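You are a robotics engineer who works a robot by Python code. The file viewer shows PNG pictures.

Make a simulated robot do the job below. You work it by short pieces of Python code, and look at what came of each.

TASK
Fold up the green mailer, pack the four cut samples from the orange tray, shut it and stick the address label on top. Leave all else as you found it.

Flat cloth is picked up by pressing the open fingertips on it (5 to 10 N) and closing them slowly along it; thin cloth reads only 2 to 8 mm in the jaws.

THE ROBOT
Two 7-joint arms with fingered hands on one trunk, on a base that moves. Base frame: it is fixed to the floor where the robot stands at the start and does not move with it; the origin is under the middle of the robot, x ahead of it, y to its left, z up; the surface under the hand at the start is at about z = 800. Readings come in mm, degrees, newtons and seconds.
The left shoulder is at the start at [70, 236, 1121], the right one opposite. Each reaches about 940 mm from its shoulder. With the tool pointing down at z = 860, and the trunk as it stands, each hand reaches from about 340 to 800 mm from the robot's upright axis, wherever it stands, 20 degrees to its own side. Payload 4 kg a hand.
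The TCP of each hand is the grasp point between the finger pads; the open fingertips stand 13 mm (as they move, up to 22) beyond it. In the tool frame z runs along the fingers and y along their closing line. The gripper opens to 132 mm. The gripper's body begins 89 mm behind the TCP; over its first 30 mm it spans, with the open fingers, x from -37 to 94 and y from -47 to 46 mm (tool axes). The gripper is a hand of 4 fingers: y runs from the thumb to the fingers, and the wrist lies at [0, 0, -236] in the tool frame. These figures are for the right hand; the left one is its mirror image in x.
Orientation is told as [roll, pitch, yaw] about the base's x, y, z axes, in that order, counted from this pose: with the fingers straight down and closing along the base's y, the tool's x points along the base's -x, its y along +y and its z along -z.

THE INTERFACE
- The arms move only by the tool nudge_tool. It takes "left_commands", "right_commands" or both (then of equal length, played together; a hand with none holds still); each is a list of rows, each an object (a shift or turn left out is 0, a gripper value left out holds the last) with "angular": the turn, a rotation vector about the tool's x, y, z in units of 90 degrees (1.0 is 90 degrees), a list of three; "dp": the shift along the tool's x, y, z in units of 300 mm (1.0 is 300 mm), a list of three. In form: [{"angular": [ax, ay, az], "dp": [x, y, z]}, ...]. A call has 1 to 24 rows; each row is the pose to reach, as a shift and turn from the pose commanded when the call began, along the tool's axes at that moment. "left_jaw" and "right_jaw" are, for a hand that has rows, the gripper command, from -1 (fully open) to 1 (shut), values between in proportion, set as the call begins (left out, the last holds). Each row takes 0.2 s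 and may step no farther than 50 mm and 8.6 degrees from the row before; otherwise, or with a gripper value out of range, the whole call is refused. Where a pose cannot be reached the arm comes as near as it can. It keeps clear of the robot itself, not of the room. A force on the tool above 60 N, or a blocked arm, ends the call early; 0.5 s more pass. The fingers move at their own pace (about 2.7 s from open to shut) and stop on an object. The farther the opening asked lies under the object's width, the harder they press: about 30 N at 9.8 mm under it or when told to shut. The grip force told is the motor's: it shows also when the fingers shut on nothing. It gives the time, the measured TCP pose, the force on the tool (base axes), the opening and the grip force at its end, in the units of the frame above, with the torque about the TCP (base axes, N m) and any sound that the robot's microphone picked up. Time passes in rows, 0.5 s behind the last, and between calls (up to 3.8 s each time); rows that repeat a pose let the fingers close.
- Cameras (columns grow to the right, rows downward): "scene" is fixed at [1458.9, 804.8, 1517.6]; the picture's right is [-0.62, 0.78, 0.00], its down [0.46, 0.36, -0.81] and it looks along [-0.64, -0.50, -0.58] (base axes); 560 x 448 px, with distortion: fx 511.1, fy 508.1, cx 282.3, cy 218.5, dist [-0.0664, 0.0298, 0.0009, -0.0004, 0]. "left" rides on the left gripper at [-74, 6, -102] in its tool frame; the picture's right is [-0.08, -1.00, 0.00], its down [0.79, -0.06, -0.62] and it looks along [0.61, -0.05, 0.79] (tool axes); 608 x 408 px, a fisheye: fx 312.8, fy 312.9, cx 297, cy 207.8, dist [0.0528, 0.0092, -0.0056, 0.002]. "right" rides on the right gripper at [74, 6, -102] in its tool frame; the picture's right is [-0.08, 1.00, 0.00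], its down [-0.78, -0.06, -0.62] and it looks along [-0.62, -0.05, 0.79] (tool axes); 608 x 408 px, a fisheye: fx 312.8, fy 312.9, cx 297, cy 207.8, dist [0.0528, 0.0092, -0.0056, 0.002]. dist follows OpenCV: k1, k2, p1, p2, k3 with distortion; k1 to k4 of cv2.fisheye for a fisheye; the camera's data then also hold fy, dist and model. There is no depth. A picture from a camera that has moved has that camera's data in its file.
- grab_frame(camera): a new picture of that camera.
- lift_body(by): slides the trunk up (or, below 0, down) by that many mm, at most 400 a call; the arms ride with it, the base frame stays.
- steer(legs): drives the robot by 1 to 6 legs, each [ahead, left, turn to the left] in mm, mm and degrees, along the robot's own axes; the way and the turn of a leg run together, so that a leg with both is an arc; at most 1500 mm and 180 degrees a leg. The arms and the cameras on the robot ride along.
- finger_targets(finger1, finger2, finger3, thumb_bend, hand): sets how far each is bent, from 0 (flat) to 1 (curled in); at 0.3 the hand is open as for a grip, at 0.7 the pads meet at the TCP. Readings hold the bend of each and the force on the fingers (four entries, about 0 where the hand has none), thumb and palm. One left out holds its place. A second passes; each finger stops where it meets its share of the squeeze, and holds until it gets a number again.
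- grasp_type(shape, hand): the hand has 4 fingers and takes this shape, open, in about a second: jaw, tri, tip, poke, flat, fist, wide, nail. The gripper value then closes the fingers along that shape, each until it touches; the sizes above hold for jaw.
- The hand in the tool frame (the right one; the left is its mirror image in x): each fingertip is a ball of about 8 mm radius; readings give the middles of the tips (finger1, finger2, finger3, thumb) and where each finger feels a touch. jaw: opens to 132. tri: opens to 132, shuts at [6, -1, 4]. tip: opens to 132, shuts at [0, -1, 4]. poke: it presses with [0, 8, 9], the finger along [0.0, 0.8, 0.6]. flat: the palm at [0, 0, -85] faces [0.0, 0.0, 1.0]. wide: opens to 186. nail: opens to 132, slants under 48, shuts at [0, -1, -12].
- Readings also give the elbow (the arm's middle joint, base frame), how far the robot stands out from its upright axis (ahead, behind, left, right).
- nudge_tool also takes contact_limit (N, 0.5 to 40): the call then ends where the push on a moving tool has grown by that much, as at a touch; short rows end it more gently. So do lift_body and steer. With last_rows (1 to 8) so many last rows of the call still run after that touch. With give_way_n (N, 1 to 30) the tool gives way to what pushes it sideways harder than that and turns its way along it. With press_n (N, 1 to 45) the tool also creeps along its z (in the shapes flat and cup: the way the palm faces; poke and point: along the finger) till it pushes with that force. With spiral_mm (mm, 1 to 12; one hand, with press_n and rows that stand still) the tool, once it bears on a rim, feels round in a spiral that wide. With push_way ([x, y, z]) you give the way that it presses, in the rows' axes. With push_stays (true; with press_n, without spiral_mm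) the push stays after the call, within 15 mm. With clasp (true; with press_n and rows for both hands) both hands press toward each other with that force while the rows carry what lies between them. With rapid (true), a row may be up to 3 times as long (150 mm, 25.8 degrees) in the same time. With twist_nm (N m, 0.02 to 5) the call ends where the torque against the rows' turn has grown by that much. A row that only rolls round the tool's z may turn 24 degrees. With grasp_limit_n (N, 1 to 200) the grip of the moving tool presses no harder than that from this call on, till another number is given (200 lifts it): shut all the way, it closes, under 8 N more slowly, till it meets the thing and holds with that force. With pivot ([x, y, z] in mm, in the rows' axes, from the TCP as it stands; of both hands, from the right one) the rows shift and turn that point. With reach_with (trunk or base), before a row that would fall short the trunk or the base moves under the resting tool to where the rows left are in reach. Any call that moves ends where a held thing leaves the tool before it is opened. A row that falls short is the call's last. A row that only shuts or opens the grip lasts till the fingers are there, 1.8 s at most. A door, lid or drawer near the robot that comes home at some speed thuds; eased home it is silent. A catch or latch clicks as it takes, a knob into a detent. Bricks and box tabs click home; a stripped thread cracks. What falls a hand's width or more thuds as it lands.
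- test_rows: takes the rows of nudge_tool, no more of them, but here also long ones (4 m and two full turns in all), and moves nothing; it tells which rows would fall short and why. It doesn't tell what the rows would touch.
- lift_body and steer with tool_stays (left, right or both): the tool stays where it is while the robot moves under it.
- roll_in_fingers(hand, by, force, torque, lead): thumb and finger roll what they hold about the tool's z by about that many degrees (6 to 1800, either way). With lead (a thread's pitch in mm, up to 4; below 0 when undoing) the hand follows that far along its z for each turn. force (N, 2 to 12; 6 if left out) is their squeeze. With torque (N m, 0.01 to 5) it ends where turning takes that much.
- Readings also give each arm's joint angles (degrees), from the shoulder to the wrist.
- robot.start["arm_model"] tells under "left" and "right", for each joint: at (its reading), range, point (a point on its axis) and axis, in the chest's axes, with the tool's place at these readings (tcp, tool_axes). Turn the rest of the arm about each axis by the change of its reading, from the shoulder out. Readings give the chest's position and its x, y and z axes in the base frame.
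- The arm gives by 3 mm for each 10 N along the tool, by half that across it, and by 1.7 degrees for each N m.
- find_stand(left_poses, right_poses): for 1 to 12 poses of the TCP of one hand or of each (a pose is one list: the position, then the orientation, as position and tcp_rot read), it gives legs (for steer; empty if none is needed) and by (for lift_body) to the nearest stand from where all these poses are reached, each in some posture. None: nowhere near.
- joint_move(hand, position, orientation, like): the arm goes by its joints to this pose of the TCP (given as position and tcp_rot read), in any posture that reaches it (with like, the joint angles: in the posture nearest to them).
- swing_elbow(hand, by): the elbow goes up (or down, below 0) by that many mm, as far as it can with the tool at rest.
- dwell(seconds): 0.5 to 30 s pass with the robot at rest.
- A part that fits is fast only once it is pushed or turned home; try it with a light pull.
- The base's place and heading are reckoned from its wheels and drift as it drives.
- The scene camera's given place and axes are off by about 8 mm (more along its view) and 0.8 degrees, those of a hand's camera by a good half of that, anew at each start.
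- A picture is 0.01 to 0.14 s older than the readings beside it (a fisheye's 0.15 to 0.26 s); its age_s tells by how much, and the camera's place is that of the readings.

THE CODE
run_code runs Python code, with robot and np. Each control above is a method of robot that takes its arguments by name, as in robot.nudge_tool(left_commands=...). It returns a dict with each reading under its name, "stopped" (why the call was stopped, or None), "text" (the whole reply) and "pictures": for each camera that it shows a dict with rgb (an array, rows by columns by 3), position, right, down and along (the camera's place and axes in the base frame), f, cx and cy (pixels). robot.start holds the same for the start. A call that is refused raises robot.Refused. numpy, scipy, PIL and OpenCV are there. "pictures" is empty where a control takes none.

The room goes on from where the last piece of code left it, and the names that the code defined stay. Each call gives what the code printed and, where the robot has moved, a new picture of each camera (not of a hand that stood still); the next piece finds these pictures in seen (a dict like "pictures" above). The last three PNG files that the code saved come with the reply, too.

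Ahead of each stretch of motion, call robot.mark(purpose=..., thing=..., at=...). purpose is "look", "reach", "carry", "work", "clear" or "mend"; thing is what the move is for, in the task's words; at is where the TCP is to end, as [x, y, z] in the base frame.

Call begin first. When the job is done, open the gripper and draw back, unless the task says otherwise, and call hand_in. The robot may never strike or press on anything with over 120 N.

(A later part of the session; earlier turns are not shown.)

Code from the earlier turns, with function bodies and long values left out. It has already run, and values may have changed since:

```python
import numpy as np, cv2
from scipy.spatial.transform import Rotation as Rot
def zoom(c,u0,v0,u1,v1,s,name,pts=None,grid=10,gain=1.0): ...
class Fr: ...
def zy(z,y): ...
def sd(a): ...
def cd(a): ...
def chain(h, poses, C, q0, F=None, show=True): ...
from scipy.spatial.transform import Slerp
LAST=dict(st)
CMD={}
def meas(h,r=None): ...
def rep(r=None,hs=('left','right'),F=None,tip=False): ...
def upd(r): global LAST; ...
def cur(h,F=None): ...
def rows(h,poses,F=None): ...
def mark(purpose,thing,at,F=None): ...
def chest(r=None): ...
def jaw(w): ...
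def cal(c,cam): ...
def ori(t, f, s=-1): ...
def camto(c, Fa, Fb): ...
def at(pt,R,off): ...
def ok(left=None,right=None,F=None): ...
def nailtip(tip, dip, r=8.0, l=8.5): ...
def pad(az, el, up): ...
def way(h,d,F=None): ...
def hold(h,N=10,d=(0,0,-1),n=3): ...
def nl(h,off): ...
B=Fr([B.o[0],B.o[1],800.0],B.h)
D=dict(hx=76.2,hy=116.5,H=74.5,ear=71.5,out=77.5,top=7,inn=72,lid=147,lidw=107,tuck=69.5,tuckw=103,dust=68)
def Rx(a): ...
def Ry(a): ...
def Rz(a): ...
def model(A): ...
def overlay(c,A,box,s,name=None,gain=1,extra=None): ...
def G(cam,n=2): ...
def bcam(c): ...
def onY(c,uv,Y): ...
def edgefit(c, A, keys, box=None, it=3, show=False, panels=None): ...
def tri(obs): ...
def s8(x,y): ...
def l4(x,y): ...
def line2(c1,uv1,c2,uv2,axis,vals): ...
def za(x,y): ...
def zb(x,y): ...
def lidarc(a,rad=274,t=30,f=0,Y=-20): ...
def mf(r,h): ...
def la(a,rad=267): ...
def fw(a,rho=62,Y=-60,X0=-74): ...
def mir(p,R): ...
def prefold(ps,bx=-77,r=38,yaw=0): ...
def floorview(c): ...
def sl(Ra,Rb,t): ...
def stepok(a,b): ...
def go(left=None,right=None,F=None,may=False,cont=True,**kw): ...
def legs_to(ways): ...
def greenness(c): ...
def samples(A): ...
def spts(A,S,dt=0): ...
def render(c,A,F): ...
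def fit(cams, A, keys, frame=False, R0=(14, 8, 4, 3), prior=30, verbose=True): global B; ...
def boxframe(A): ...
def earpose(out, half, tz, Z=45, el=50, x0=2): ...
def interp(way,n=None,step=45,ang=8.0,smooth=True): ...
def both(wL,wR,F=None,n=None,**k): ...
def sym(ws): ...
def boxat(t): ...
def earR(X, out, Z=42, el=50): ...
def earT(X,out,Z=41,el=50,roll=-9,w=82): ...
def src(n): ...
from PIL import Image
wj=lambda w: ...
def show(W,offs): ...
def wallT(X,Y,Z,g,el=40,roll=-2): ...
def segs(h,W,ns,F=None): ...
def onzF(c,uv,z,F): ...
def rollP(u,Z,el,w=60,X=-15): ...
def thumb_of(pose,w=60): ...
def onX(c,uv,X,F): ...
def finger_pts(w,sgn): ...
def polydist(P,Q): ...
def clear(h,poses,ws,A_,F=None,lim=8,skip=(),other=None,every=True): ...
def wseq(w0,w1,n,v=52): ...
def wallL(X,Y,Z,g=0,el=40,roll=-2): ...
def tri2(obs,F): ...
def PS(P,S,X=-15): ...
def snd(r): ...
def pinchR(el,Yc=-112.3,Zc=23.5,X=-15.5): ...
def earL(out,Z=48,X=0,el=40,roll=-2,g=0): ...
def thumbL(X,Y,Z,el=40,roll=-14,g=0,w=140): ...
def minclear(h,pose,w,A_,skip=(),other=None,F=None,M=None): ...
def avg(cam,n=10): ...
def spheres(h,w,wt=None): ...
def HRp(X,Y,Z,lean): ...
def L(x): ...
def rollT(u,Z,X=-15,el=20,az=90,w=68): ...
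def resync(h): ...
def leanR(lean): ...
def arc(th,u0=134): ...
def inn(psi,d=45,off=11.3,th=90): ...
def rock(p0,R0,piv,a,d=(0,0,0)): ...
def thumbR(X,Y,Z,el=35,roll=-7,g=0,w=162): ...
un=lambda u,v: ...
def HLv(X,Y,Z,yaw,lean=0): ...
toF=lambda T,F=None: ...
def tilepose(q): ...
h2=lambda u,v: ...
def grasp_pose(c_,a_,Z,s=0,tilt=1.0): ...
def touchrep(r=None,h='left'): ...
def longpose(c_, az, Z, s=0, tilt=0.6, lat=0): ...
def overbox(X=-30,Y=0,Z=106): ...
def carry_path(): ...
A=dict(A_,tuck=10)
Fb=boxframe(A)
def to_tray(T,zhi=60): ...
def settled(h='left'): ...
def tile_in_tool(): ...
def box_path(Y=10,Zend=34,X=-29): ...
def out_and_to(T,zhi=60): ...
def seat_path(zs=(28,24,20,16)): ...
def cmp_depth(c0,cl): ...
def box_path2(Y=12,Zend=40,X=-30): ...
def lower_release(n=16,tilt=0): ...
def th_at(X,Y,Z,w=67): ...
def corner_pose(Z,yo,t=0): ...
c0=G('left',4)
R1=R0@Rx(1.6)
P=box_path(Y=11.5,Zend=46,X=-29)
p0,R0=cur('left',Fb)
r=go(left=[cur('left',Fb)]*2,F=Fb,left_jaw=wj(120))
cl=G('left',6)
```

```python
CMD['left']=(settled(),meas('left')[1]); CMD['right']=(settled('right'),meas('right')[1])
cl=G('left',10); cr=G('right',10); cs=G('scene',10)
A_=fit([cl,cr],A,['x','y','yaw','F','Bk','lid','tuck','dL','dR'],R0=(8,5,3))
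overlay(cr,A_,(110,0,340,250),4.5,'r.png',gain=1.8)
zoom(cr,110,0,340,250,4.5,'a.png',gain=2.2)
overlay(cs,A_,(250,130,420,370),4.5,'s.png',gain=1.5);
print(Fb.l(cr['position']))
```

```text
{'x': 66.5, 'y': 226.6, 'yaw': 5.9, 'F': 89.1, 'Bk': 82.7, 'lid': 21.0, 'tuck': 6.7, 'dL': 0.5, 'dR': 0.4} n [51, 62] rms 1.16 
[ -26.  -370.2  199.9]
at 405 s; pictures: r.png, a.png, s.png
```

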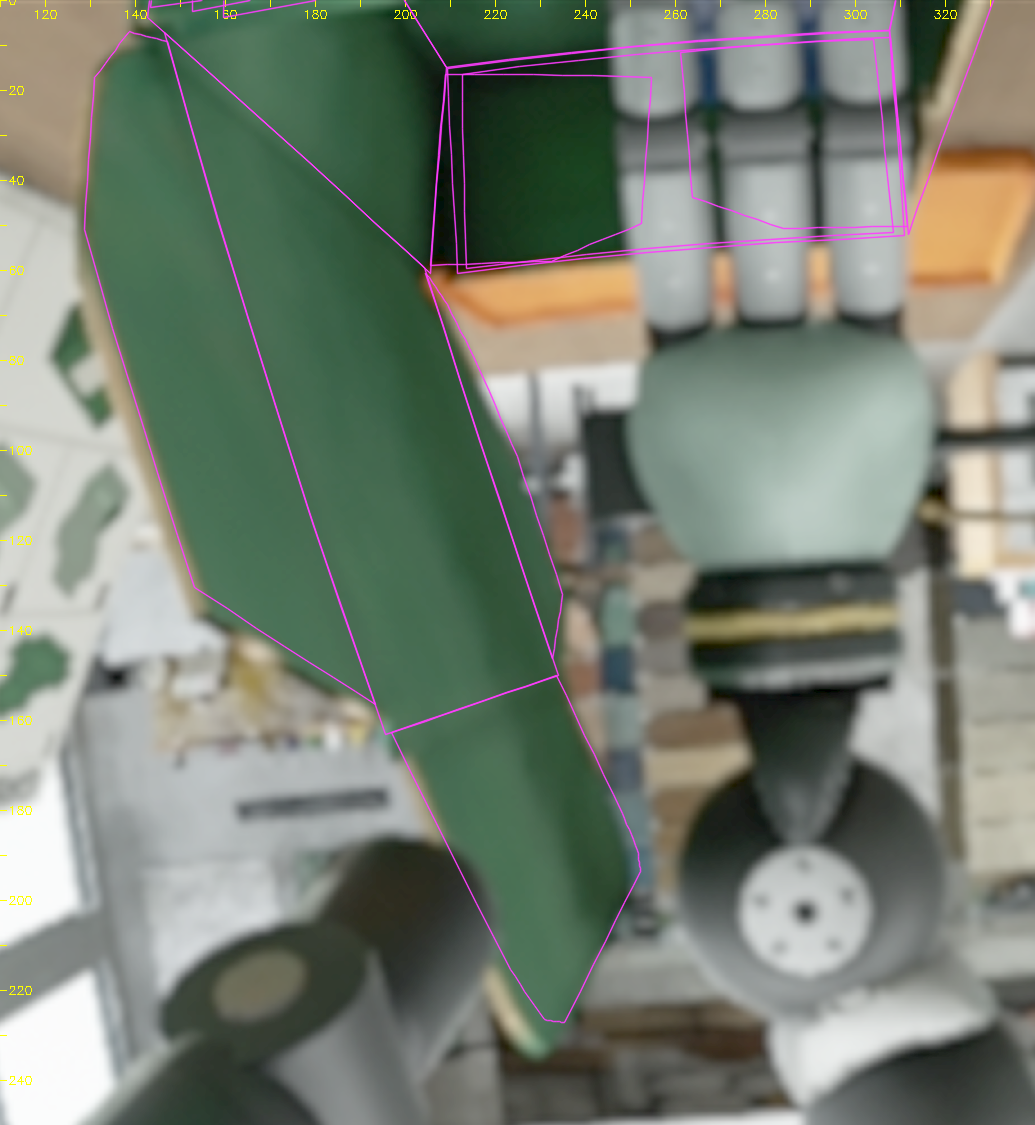

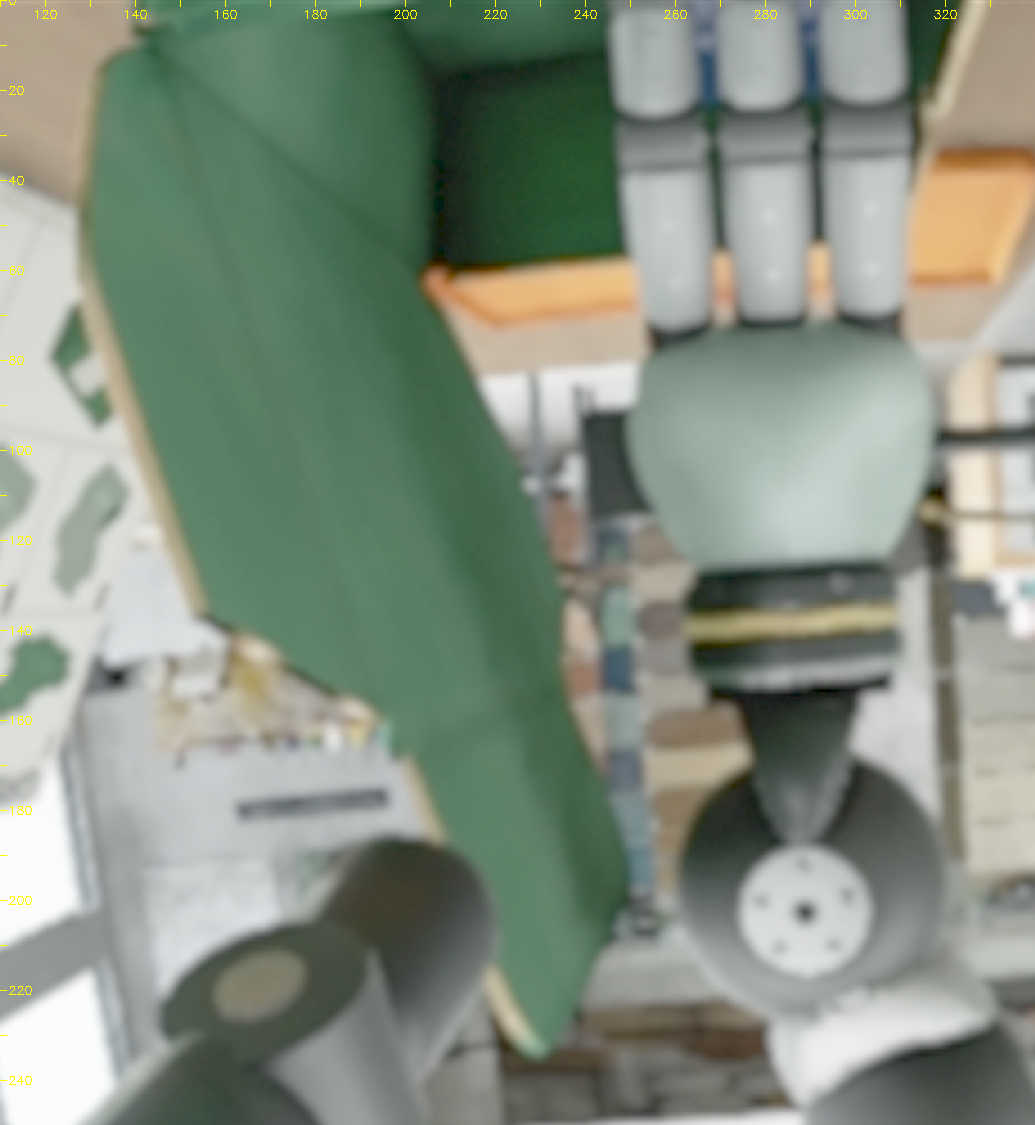

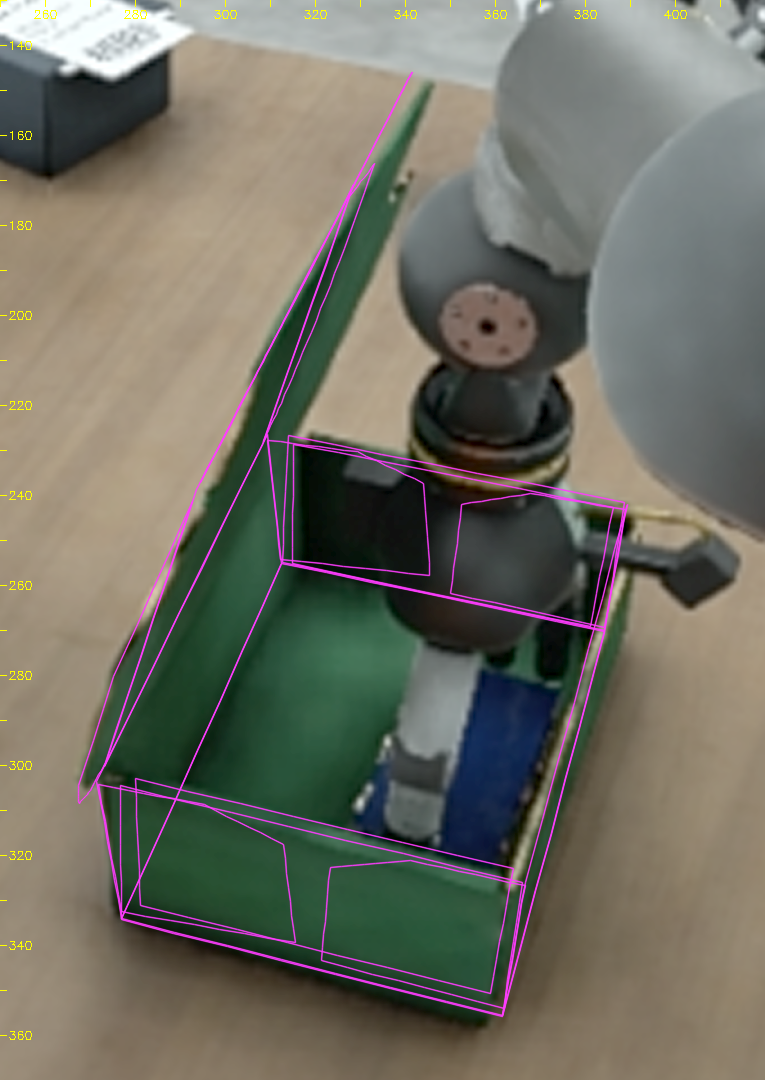

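```python
D['lid']=150; D['H']=75.5
A=fit([cl,cr],dict(A_),['x','y','yaw','F','Bk','lid','tuck','dL','dR'],R0=(8,5,3)); Fb=boxframe(A)
def hinge(A_=None):
    A_=A_ or A; return np.array([D['hx']+D['H']*cd(A_['Bk']),0,1+D['H']*sd(A_['Bk'])])
def lidax(th): return np.array([-sd(th),0,cd(th)]),np.array([-cd(th),0,-sd(th)])   # along the lid, inward normal
def flapR(th,ph,psi,a=100,d=40,lead=0,off=0,Hh=None,lw=105):
    ea,en=lidax(th); Hh=hinge() if Hh is None else Hh; out=np.array([0,-1.,0])
    ed=cd(ph)*out+sd(ph)*en; ni=-sd(ph)*out+cd(ph)*en     # ni: towards the flap's inner side
    p=Hh+a*ea+lw*out+d*ed+off*ni
    ed2=cd(ph+lead)*out+sd(ph+lead)*en; ni2=-sd(ph+lead)*out+cd(ph+lead)*en
    R=zy(-(cd(psi)*ea+sd(psi)*ed2),ni2)
    return at(p,R,[0,-1,4])
def Aof(th,ph,t): return dict(A,lid=th+90-A['Bk'],dL=ph,dR=ph,tuck=t)
for psi,a,d in [(30,100,38),(40,100,40),(45,95,42),(50,95,42),(55,95,44),(55,88,44),(62,90,45)]:
    out=[]
    for th,ph,t in [(8,95,10),(42,92,10),(42,92,45),(42,92,60)]:
        m=minclear('right',flapR(th,ph,psi,a,d),4,Aof(th,ph,t),skip=('dR','dL'))
        out.append({k:round(v) for k,v in m.items() if v<12 and k in('lid','tuck','wF','sR','iR')})
    T=flapR(42,92,psi,a,d); S,N=spheres('right',4); Pp=T[0]+S[:,:3]@T[1].T
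    print(psi,a,d,out,'minZ %.0f'%(Pp[:,2]-S[:,3]).min(), T[0].round(0))
```

```text
{'x': 66.5, 'y': 226.6, 'yaw': 5.9, 'F': 89.1, 'Bk': 82.6, 'lid': 21.8, 'tuck': 2.0, 'dL': 0.0, 'dR': -0.1} n [51, 64] rms 1.03 
30 100 38 [{'lid': 7}, {'lid': 8}, {'lid': 8, 'tuck': 5}, {'lid': 8, 'tuck': -12}] minZ 67 [ -13. -103.  126.]
40 100 40 [{'lid': 11}, {'lid': 12}, {'lid': 12}, {'lid': 12, 'tuck': 3}] minZ 43 [ -15. -103.  124.]
45 95 42 [{}, {'wF': 11}, {'wF': 11}, {'wF': 11}] minZ 28 [ -13. -102.  119.]
50 95 42 [{}, {'wF': 5}, {'wF': 5}, {'wF': 5}] minZ 18 [ -13. -102.  118.]
55 95 44 [{}, {'wF': -3}, {'wF': -3}, {'wF': -3}] minZ 7 [ -14. -102.  117.]
55 88 44 [{}, {'wF': -7}, {'wF': -7}, {'wF': -7}] minZ 2 [ -10. -102.  111.]
62 90 45 [{}, {'wF': -9}, {'wF': -9}, {'wF': -9}] minZ -9 [ -12. -102.  112.]
at 405 s; pictures: none, as the robot has not moved
```

```python
th0=A['Bk']+A['lid']-90; print(th0)
def fold_seq(th0,psi=40,a=100,d=40):
    S=[]
    for k in range(1,14):
        ph=97*k/13; th=np.interp(ph,[0,45,75,97],[th0,3,3,6]); S.append((th,ph))
    S2=[(th,np.interp(th,[6,25,42],[97,96,93])) for th in np.linspace(6,42,7)[1:]]
    return S,S2
S1,S2=fold_seq(th0)
def pre(T,s): return (T[0]-s*T[1][:,2],T[1])
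T0=flapR(th0,0,40)
PR=[pre(T0,75),T0]+[flapR(th,ph,40) for th,ph in S1+S2]
PL=[L(x) for x in PR]
C=chest()
qR=np.array(LAST['right_joint angles']); qL=np.array(LAST['left_joint angles'])
chain('right',interp([cur('right',Fb),PR[0]])+PR[1:],C,qR,Fb)
for h,P_ in (('right',PR),('left',PL)):
    print(h,robot.test_rows(**{h+'_commands':rows(h,P_,Fb)})['text'][:500])
print([j['range'] for j in robot.start['arm_model']['left']['joints']] if 'joints' in robot.start['arm_model']['left'] else robot.start['arm_model']['left'].keys())
```

```text
14.39808880771119
[  -7.6 -230.   229.1] err 0 0 [ 124.   66. -123.   92.  -43.   63.  -40.] elbow [-333. -520.  404.]
[  10.  -218.6  229.8] err 0 0 [ 127.   63. -123.   94.  -44.   56.  -40.] elbow [-325. -512.  419.]
[  27.5 -207.2  230.4] err 0 0 [ 128.   60. -123.   95.  -45.   49.  -39.] elbow [-316. -503.  433.]
[  45.1 -195.8  231.1] err 0 0 [ 130.   57. -123.   96.  -46.   42.  -38.] elbow [-306. -490.  449.]
[  59.4 -147.6  175.4] err 0 0 [ 122.   53. -122.   98.  -39.   34.  -34.] elbow [-274. -474.  433.]
[  57.3 -147.1  175.1] err 0 0 [ 121.   55. -120.  102.  -38.   29.  -26.] elbow [-283. -484.  425.]
[  55.3 -145.9  175. ] err 0 0 [ 121.   57. -119.  105.  -38.   24.  -18.] elbow [-291. -492.  420.]
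[  53.4 -144.   175.1] err 0 0 [ 121.   59. -117.  109.  -39.   18.  -10.] elbow [-296. -496.  417.]
[  51.8 -141.4  175.6] err 0 0 [ 121.   59. -117.  112.  -40.   13.   -1.] elbow [-298. -497.  417.]
[  50.6 -138.3  176.3] err 0 0 [ 121.   59. -116.  115.  -41.    8.    8.] elbow [-297. -496.  420.]
[  49.8 -134.5  177.1] err 0 0 [ 122.   57. -115.  117.  -44.    3.   18.] elbow [-292. -490.  426.]
[  46.4 -130.3  177. ] err 0 0 [ 122.   56. -114.  120.  -46.   -4.   28.] elbow [-287. -484.  432.]
[  43.4 -125.6  176.8] err 0 0 [ 123.   53. -114.  123.  -50.  -10.   39.] elbow [-277. -473.  441.]
[  41.  -120.6  176.7] err 0 0 [ 124.   49. -114.  125.  -54.  -15.   51.] elbow [-264. -456.  454.]
[  39.3 -115.3  176.6] err 0 0 [ 124.   44. -113.  126.  -59.  -19.   64.] elbow [-249. -433.  468.]
[  36.6 -109.9  175.8] err 0 0 [ 125.   38. -113.  126.  -65.  -22.   78.] elbow [-233. -404.  483.]
[  34.6 -104.3  174.8] err 0 0 [ 125.   31. -114.  126.  -71.  -23.   92.] elbow [-218. -369.  496.]
[ 33.3 -98.8 174. ] err 0 0 [ 125.   25. -114.  124.  -76.  -22.  105.] elbow [-205. -332.  505.]
[ 23.3 -99.1 167.9] err 0 0 [ 125.   22. -116.  129.  -79.  -31.  114.] elbow [-200. -318.  505.]
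[ 14.  -99.3 160.8] err 0 0 [ 126.   16. -121.  133.  -82.  -39.  126.] elbow [-193. -285.  511.]
[  5.5 -99.5 152.8] err 0 0 [ 130.    3. -132.  136.  -82.  -44.  145.] elbow [-199. -209.  532.]
[  -2.2 -100.2  144. ] err 0 0 [ 133.  -18. -144.  138.  -82.  -46.  169.] elbow [-224.  -91.  528.]
[  -8.9 -101.   134.3] err 17 5 [ 133.  -21. -145.  137.  -82.  -46.  170.] elbow [-229.  -73.  522.]
[ -14.5 -101.8  124. ] err 33 10 [ 133.  -21. -145.  136.  -82.  -47.  170.] elbow [-230.  -73.  524.]
right right hand would fall short: row 20, 21 (row 20: joint 5 at its end (1 is at the shoulder); short by 12.0 mm and 6.0 degrees; another posture of the arm reaches the last pose; with reach_with the robot looks for a place from which the rows are in reach)
right fingertips at the last pose, as now bent (base frame): [[785.0, 424.0, 903.0], [785.0, 420.0, 925.0], [786.0, 417.0, 948.0], [710.0, 400.0, 923.0]]
left left hand would fall short: row 19, 20, 21 (row 19: the arm would meet the robot's body; short by 3.0 mm and 2.0 degrees; another posture of the arm reaches the last pose; with reach_with the robot looks for a place from which the rows are in reach)
left fingertips at the last pose, as now bent (base frame): [[878.0, 451.0, 903.0], [880.0, 448.0, 926.0], [882.0, 446.0, 949.0], [1009.0, 496.0, 922.0]]
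dict_keys(['at', 'range', 'point', 'axis', 'slides', 'tcp', 'tool_axes'])
at 405 s; pictures: scene
```

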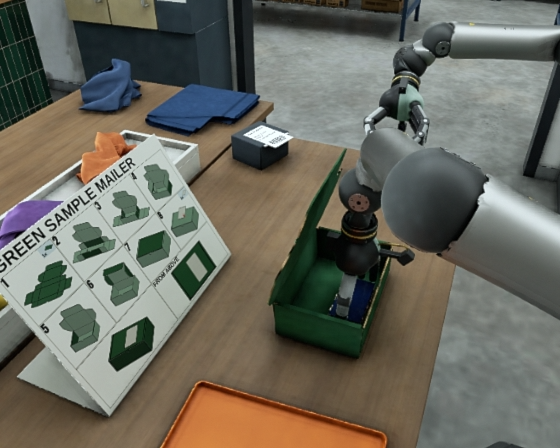

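```python
m=robot.start['arm_model']['right']; print(m['range'])
print(Fb.l(C.w([0,0,0])),C.h-Fb.h)
def tryit(dx,dz,psi=40,thend=42,show=False):
    C2=Fr(C.w([dx,0,dz]),C.h)
    T0=flapR(th0,0,psi); S2=[(th,95) for th in np.linspace(6,thend,7)[1:]]
    PR=interp([cur('right',Fb),pre(T0,75)])+[T0]+[flapR(th,ph,psi) for th,ph in S1+S2]
    q,o=chain('right',PR,C2,qR,Fb,show=show)
    return q.round(),np.round(np.max(o,0),1)
for dx in (0,-80,-140,-200):
    for dz in (80,0,-80,-160):
        print(dx,dz,*tryit(dx,dz))
```

```text
[[-66.0, 170.0], [-23.0, 147.0], [-147.0, 147.0], [2.0, 144.0], [-84.0, 84.0], [-115.0, 115.0], [-172.0, 172.0]]
[-545.7   21.6  324.2] -0.01988073522542777
0 80 [ 123.  -21. -145.  130.  -82.  -45.  170.] [48.8 15.2]
0 0 [ 132.  -21. -145.  135.  -82.  -46.  170.] [33.9  9.7]
0 -80 [ 144.  -18. -141.  142.  -82.  -44.  170.] [19.   5.3]
0 -160 [ 152.  -14. -135.  142.  -82.  -38.  165.] [16.1  1.4]
-80 80 [  78.   26. -109.  113.  -80. -101.  102.] [0.1 0. ]
-80 0 [ 119.   -3. -145.  121.  -82.  -64.  149.] [18.6  4.9]
-80 -80 [ 133.  -10. -145.  128.  -82.  -54.  157.] [4.1 1.2]
-80 -160 [ 140.    6. -133.  131.  -82.  -51.  139.] [0.2 0. ]
-140 80 [ 101.   17. -141.  108.  -22.  -85.   74.] [0.2 0. ]
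-140 0 [ 103.   24. -124.  113.  -55.  -82.   90.] [0.2 0. ]
-140 -80 [ 110.   23. -117.  116.  -79.  -73.  107.] [0.2 0. ]
-140 -160 [ 121.   24. -115.  119.  -77.  -62.  104.] [0.1 0. ]
-200 80 [  86.   25. -133.   95.   39.  -72.    6.] [49.6  7.9]
-200 0 [  95.   31. -126.  105.   16.  -74.   19.] [22.4  4.4]
-200 -80 [ 122.   14. -137.  107.  -47.  -62.   95.] [6.7 0.5]
-200 -160 [104.  35. -98. 109. -51. -67.  58.] [140.3  16.5]
at 405 s; pictures: none, as the robot has not moved
```

```python
T0=flapR(th0,0,40); TR=pre(T0,80); TL=L(TR)
p0,R0=cur('left',Fb); Rv=HLv(0,0,0,0)[1]; S_=Slerp([0,1],Rot.from_matrix([Rv,TL[1]])); S=lambda t:S_(t).as_matrix()
PL1=[(p0+[0,0,8],R0),(np.array([-32,13,80.]),Rv)]
PL2=interp([PL1[-1],(np.array([-42,35,125.]),S(0.06)),(np.array([-50,130,175.]),S(0.4)),(np.array([-15,200,220.]),S(0.85)),TL],ang=8.2)
PR2=interp([cur('right',Fb),TR],n=len(PL2))
clear('left',PL1+PL2,[120,120]+[max(40,120-14*(i+1)) for i in range(len(PL2))],A,lim=20,every=False); clear('right',PR2,50,A,lim=20,every=False); print(len(PL2))
print(ok(left=PL1+PL2,right=[PR2[0]]*2+PR2,F=Fb))
```

```text
0 [-30  12  46] w120 wF:f1.3 14; tuck:wrist 9; iL:th.0 19
1 [-32  13  80] w120 wF:f1.0 13; tuck:wrist 18; iL:th.0 18
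13
True
at 405 s; pictures: scene
```

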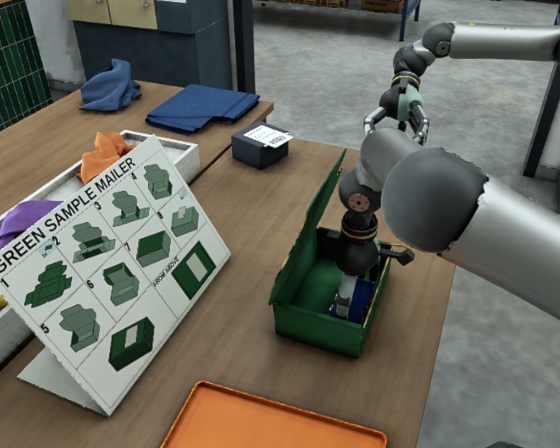

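```python
mark('reach','green mailer dust flaps',TL[0],Fb)
r=go(left=PL1,F=Fb)
r=go(left=PL2,right=PR2,F=Fb,left_jaw=wj(44),right_jaw=wj(44))
cl=G('left',8); cr=G('right',8); cs=G('scene',8); Cpre=(cl,cr,cs)
r=upd(robot.steer(legs=[[-140,20,0]],tool_stays='both')); rep(F=Fb); print(r['text'][:200])
CMD['left']=(settled(),meas('left')[1]); CMD['right']=(settled('right'),meas('right')[1])
cl=G('left',8); cr=G('right',8); cs=G('scene',8)
overlay(cl,A,(0,0,608,408),2,'l.png',gain=1.6); overlay(cr,A,(0,0,608,408),2,'r.png',gain=1.6);
```

```text
t 405.4 stopped: None {}
  left [-32.8  13.8  80.7] z [-0.   -0.01 -1.  ] y [ 0.   -1.    0.01] F [-0.5  0.6  0.3] w 120.1 g 0.0 ff [0.0, 0.0, 0.0, 0.0, 0.1, 0.0] q [ 116    6 -113   92  -68   25   85]
t 409.2 stopped: None {}
  left [ 44.4 199.2 235. ] z [ 0.19 -0.64 -0.74] y [-0.97  0.   -0.25] F [ 1.5  0.2 -0.6] w 44.6 g 0.0 ff [0.0, 0.0, 0.1, 0.0, 0.0, 0.0] q [ 128   54 -119  100  -45   38  -32]
  right [  44.5 -199.3  234.7] z [ 0.19  0.64 -0.74] y [-0.97 -0.   -0.25] F [-0.1  0.  -0.2] w 43.7 g 0.0 ff [0.0, 0.1, 0.1, 0.0, 0.1, 0.0] q [ 131   58 -122   96  -48   43  -39]
t 412.8 stopped: None {}
  left [ 49.6 195.5 234.4] z [ 0.19 -0.64 -0.74] y [-0.97  0.01 -0.25] F [ 0.5 -0.6 -0.1] w 44.6 g 0.1 ff [0.1, 0.0, 0.0, 0.0, 0.0, 0.0] q [ 118   31 -122   61  -41   53  -39]
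  right [  48.3 -201.4  234.8] z [ 0.19  0.64 -0.74] y [-0.97 -0.   -0.24] F [-0.3  0.1 -0.6] w 43.7 g 0.1 ff [0.1, 0.0, 0.1, 0.1, 0.1, 0.0] q [ 119   33 -129   53  -43   63  -48]
time: 412.8
left_position: [1050.7, 441.4, 1034.4]
left_tcp_rot: [-18.4, 38.5, 5.4]
left_wrist_force: [-0.4, -0.6, -0.1]
left_moment: [0.0, 0.0, -0.01]
left_gripper_width: 44.6
left_gripper_force: 0.1
at 413 s; pictures: scene, right, left, l.png, r.png
```

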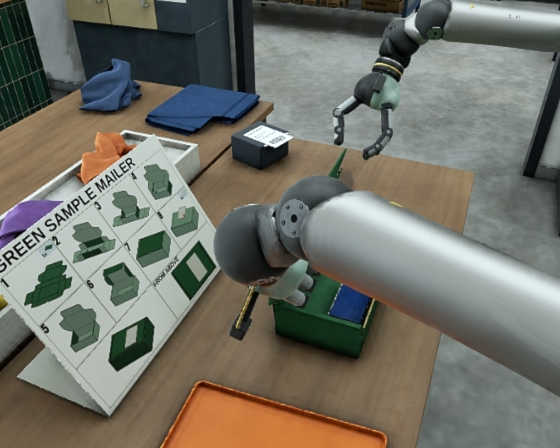

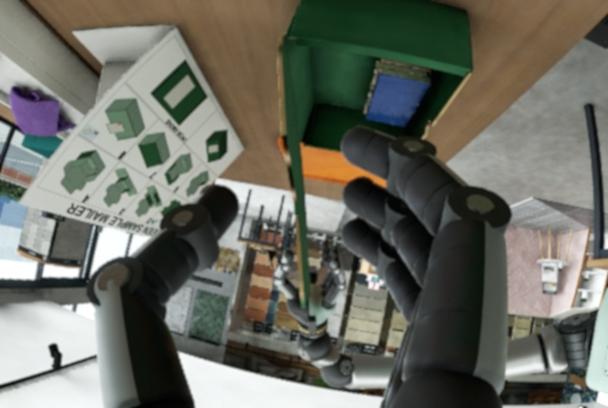

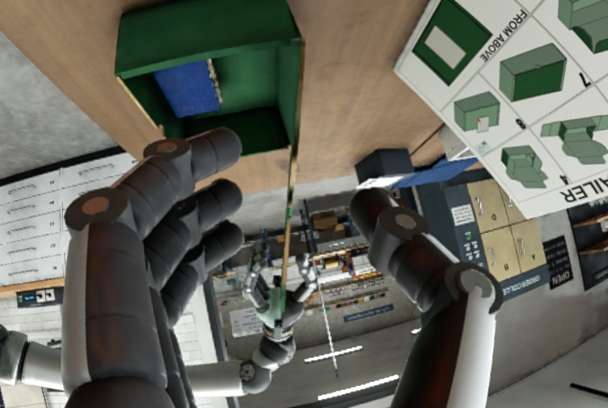

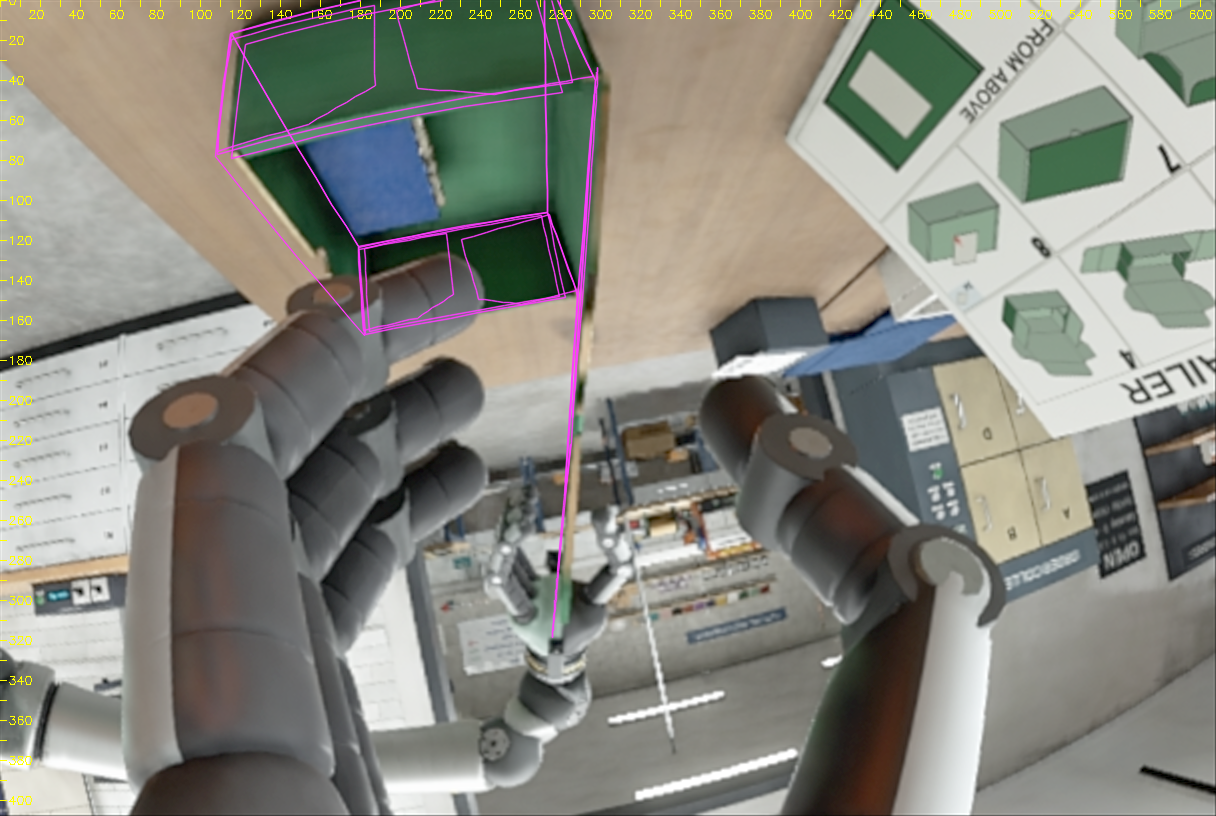

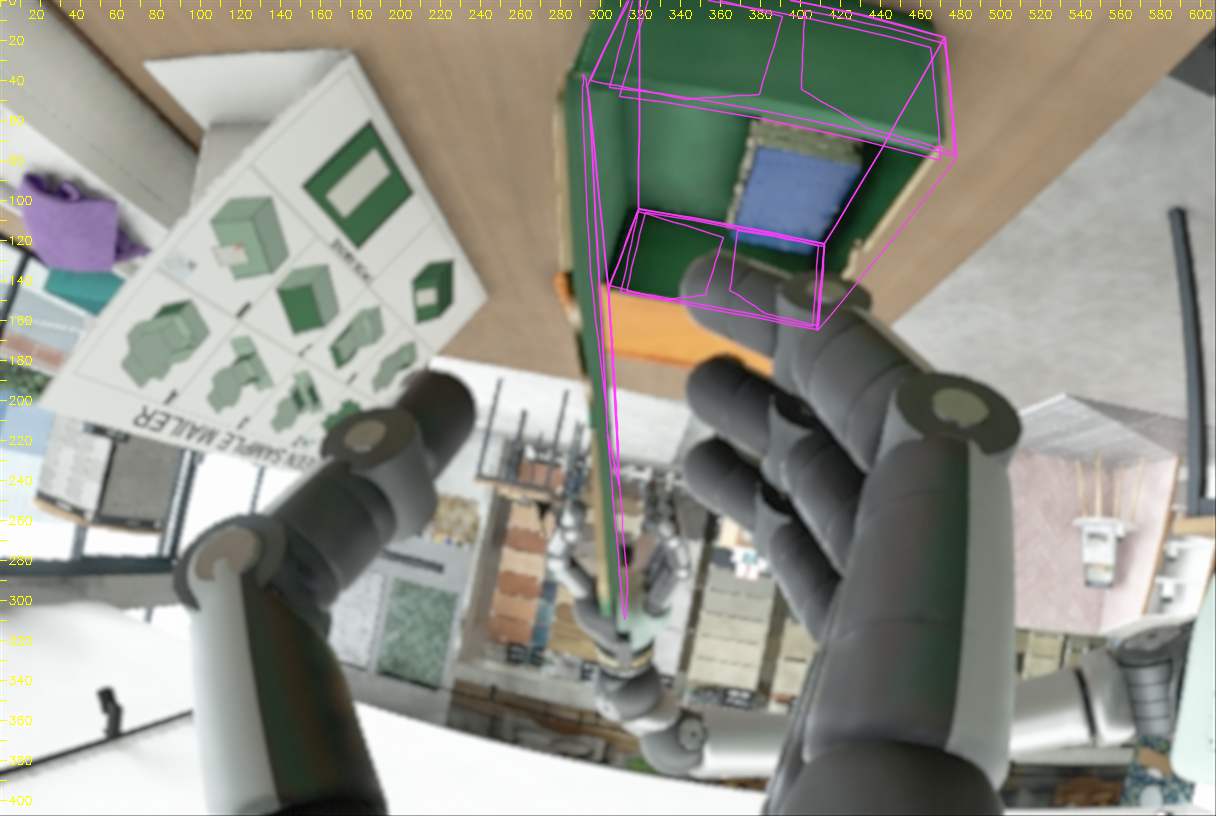

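```python
cl=G('left',12); cr=G('right',12)
A=fit([cl,cr],A,['x','y','yaw','F','Bk','lid','tuck'],R0=(10,6,4,3)); Fb=boxframe(A)
overlay(cl,A,(100,0,330,340),3.6,'l.png',gain=1.8); overlay(cr,A,(270,0,500,340),3.6,'r.png',gain=1.8)
rep(F=Fb); th0=A['Bk']+A['lid']-90; print(th0,hinge())
S1,S2=fold_seq(th0); T0=flapR(th0,0,40)
PR=[T0]+[flapR(th,ph,40) for th,ph in S1+S2]; PL=[L(x) for x in PR]
print(robot.test_rows(left_commands=rows('left',PL,Fb),right_commands=rows('right',PR,Fb))['text'][:900])
```

```text
{'x': 71.3, 'y': 224.9, 'yaw': 6.3, 'F': 94.3, 'Bk': 82.5, 'lid': 22.2, 'tuck': 1.2} n [96, 143] rms 1.27 
t 412.8 stopped: None {}
  left [ 46.3 197.4 234.4] z [ 0.18 -0.64 -0.74] y [-0.97  0.01 -0.25] F [ 0.4 -0.6 -0.1] w 44.6 g 0.1 ff [0.1, 0.0, 0.0, 0.0, 0.0, 0.0] q [ 118   31 -122   61  -41   53  -39]
  right [  42.4 -199.4  234.8] z [ 0.19  0.64 -0.74] y [-0.97  0.   -0.24] F [-0.3  0.1 -0.6] w 43.7 g 0.1 ff [0.1, 0.0, 0.1, 0.1, 0.1, 0.0] q [ 119   33 -129   53  -43   63  -48]
14.714162950764873 [86.1  0.  75.9]
every row is in reach
left fingertips at the last pose, as now bent (base frame): [[913.0, 459.0, 903.0], [915.0, 457.0, 926.0], [917.0, 454.0, 949.0], [973.0, 479.0, 924.0]]
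right fingertips at the last pose, as now bent (base frame): [[778.0, 416.0, 904.0], [778.0, 413.0, 926.0], [778.0, 410.0, 949.0], [719.0, 399.0, 925.0]]
at 413 s; pictures: scene, l.png, r.png
```

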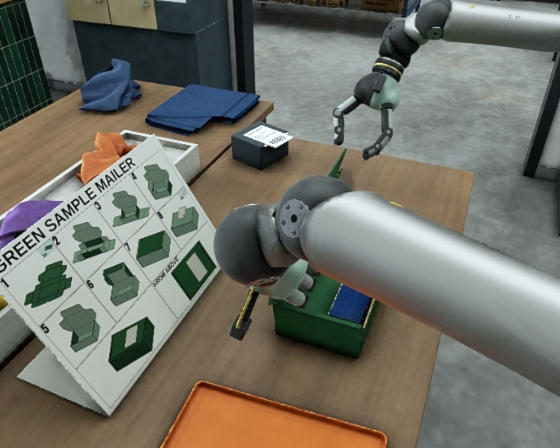

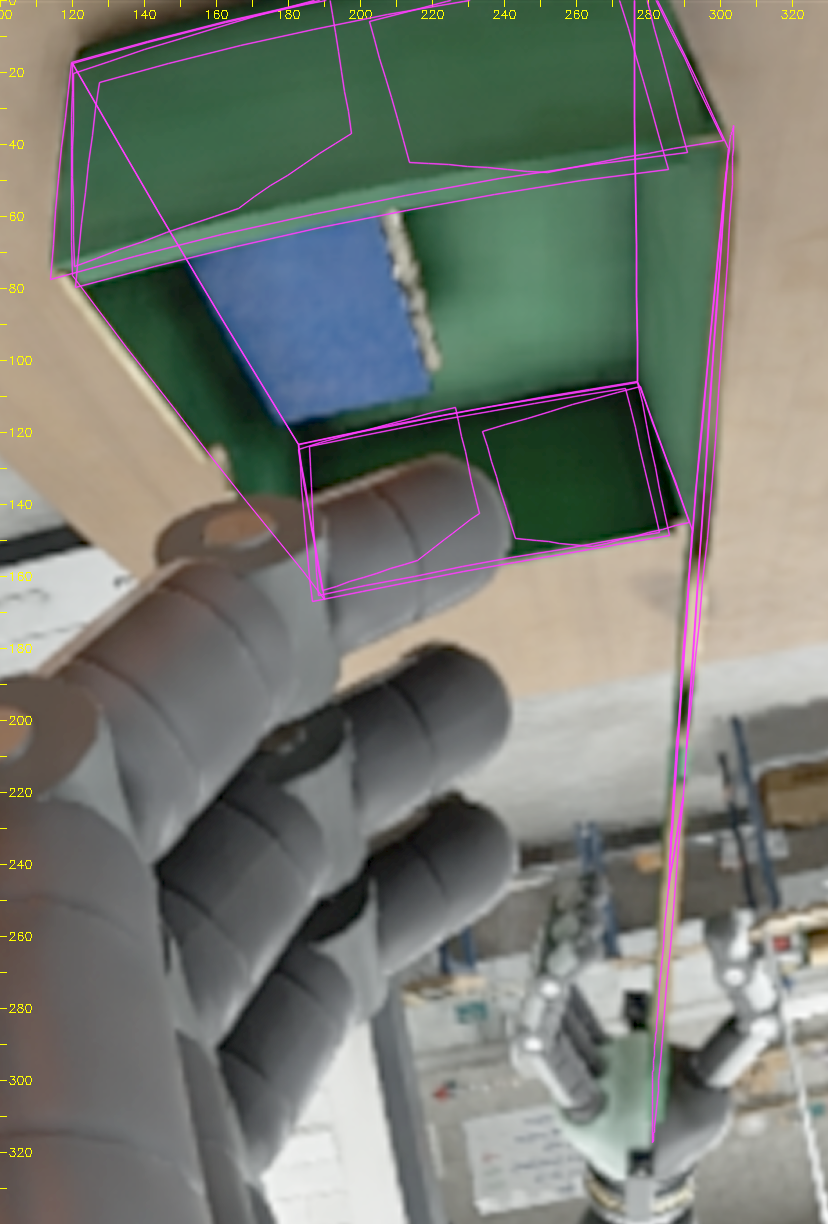

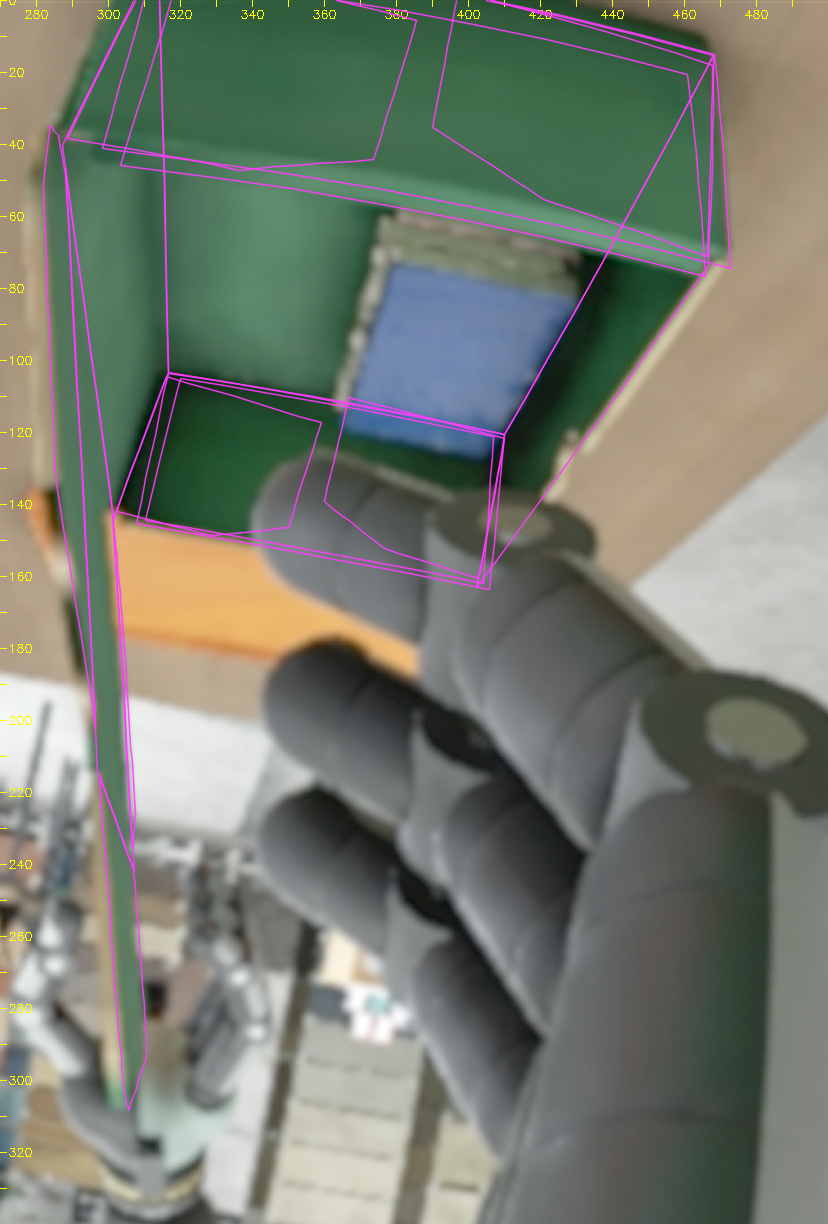

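```python
A['F']=90
T0=flapR(th0,0,40,off=0.5)
PR=interp([cur('right',Fb),pre(T0,40),T0],n=4); PL=interp([cur('left',Fb),L(pre(T0,40)),L(T0)],n=4)
mark('reach','green mailer dust flaps',T0[0],Fb)
r=go(left=PL,right=PR,F=Fb,left_jaw=wj(26),right_jaw=wj(26))
r=go(left=[PL[-1]]*3,right=[PR[-1]]*3,F=Fb,left_jaw=1,right_jaw=1,grasp_limit_n=200); rep(F=Fb,tip=True); print(T0[0])
```

```text
t 414.8 stopped: None {}
  left [ 56.2 146.8 176.7] z [ 0.19 -0.64 -0.74] y [-0.97  0.   -0.26] F [-0.1  0.   0.3] w 27.8 g 0.0 ff [0.0, 0.0, 0.0, 0.0, 0.0, 0.0] q [ 111   28 -118   62  -37   45  -37]
  right [  57.6 -147.7  176.6] z [ 0.2   0.64 -0.74] y [-0.97  0.   -0.26] F [-0.3 -0.1 -0.4] w 26.4 g 0.2 ff [0.0, 0.0, 0.1, 0.0, 0.0, 0.0] q [ 112   32 -122   56  -39   54  -45]
t 416.6 stopped: None {}
  left [ 58.8 149.2 174.3] z [ 0.19 -0.64 -0.74] y [-0.97 -0.   -0.25] F [-0.2 -1.3  0.5] w 1.8 g 29.9 ff [1.9, 3.1, 2.6, 0.0, 7.3, 0.0] q [ 110   28 -118   61  -37   46  -37]
  right [  56.7 -146.9  177.2] z [ 0.2   0.64 -0.74] y [-0.97  0.   -0.26] F [ 0.  -0.9 -0.5] w 0.2 g 29.3 ff [3.4, 2.0, 3.6, 0.0, 9.2, 0.1] q [ 112   32 -122   56  -39   53  -45]
t 416.6 stopped: None {}
  left [ 58.8 149.2 174.3] z [ 0.19 -0.64 -0.74] y [-0.97 -0.   -0.25] F [-0.2 -1.3  0.5] w 1.8 g 29.9 ff [1.9, 3.1, 2.6, 0.0, 7.3, 0.0] q [ 110   28 -118   61  -37   46  -37]
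     tips [[58.0, 164.4, 155.4], [53.4, 145.4, 169.2], [49.2, 128.6, 183.3], [68.8, 147.7, 173.9]]
  right [  56.7 -146.9  177.2] z [ 0.2   0.64 -0.74] y [-0.97  0.   -0.26] F [ 0.  -0.9 -0.5] w 0.2 g 29.3 ff [3.4, 2.0, 3.6, 0.0, 9.2, 0.1] q [ 112   32 -122   56  -39   53  -45]
     tips [[55.6, -161.3, 158.3], [50.6, -143.1, 171.5], [48.4, -125.9, 186.0], [66.8, -144.4, 177.6]]
[  58.4 -147.6  175.2]
at 417 s; pictures: scene, right, left
```

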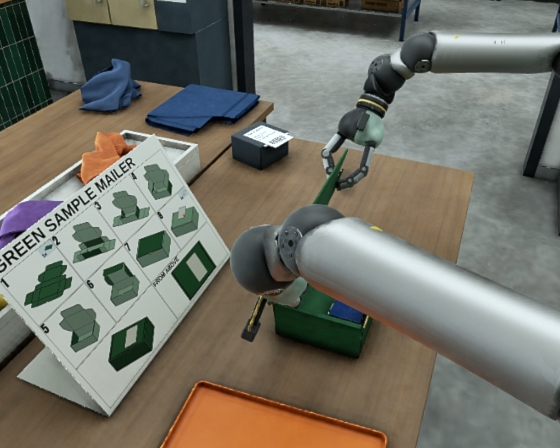

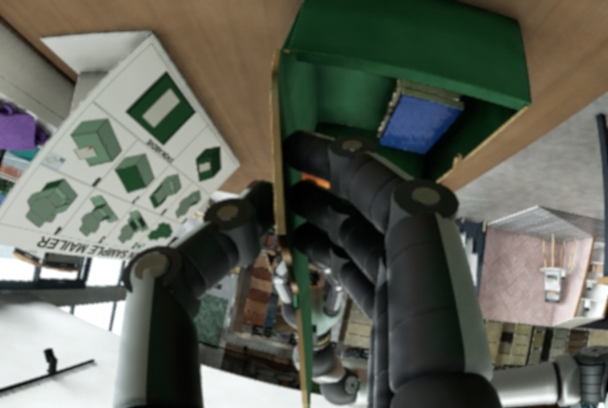

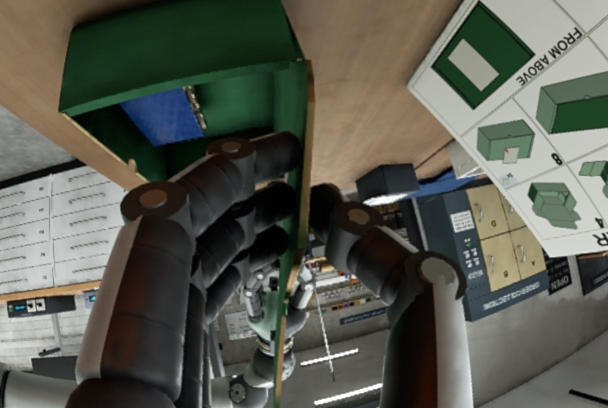

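```python
PR=[flapR(th,ph,40,off=0.5) for th,ph in S1]; PL=[L(x) for x in PR]
mark('work','green mailer dust flaps',PR[-1][0],Fb)
r=go(left=PL[:7],right=PR[:7],F=Fb,cont=False); rep(F=Fb,tip=True); print(S1[6],PR[6][0])
cl=G('left',6); cr=G('right',6)
Ac=Aof(*S1[6],2)
overlay(cl,Ac,(0,0,608,408),2,'l.png',gain=1.8); overlay(cr,Ac,(0,0,608,408),2,'r.png',gain=1.8);
```

```text
t 418.7 stopped: None {}
  left [ 48.9 131.5 176.9] z [ 0.55 -0.39 -0.74] y [-0.61 -0.79 -0.03] F [-0.3  2.1 -3.8] w 2.2 g 29.6 ff [6.9, 8.9, 9.6, 0.0, 26.2, 0.1] q [ 109   35 -103   88  -48    0   20]
  right [  44.  -130.5  179.7] z [ 0.56  0.39 -0.73] y [-0.61  0.79 -0.04] F [ 0.5 -2.5  1.7] w 0.0 g 29.6 ff [11.3, 6.8, 9.8, 0.1, 30.7, 0.0] q [ 110   45 -104   89  -47    6   11]
t 418.7 stopped: None {}
  left [ 48.9 131.5 176.9] z [ 0.55 -0.39 -0.74] y [-0.61 -0.79 -0.03] F [-0.3  2.1 -3.8] w 2.2 g 29.6 ff [6.9, 8.9, 9.6, 0.0, 26.2, 0.1] q [ 109   35 -103   88  -48    0   20]
     tips [[35.7, 136.0, 157.9], [48.2, 124.0, 173.3], [59.6, 114.3, 189.1], [56.0, 137.7, 175.7]]
  right [  44.  -130.5  179.7] z [ 0.56  0.39 -0.73] y [-0.61  0.79 -0.04] F [ 0.5 -2.5  1.7] w 0.0 g 29.6 ff [11.3, 6.8, 9.8, 0.1, 30.7, 0.0] q [ 110   45 -104   89  -47    6   11]
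     tips [[31.0, -135.6, 159.8], [42.7, -123.6, 176.2], [56.4, -113.0, 191.1], [51.4, -136.5, 178.3]]
(np.float64(3.0), 52.23076923076923) [  46.1 -129.9  177. ]
at 419 s; pictures: scene, right, left, l.png, r.png
```

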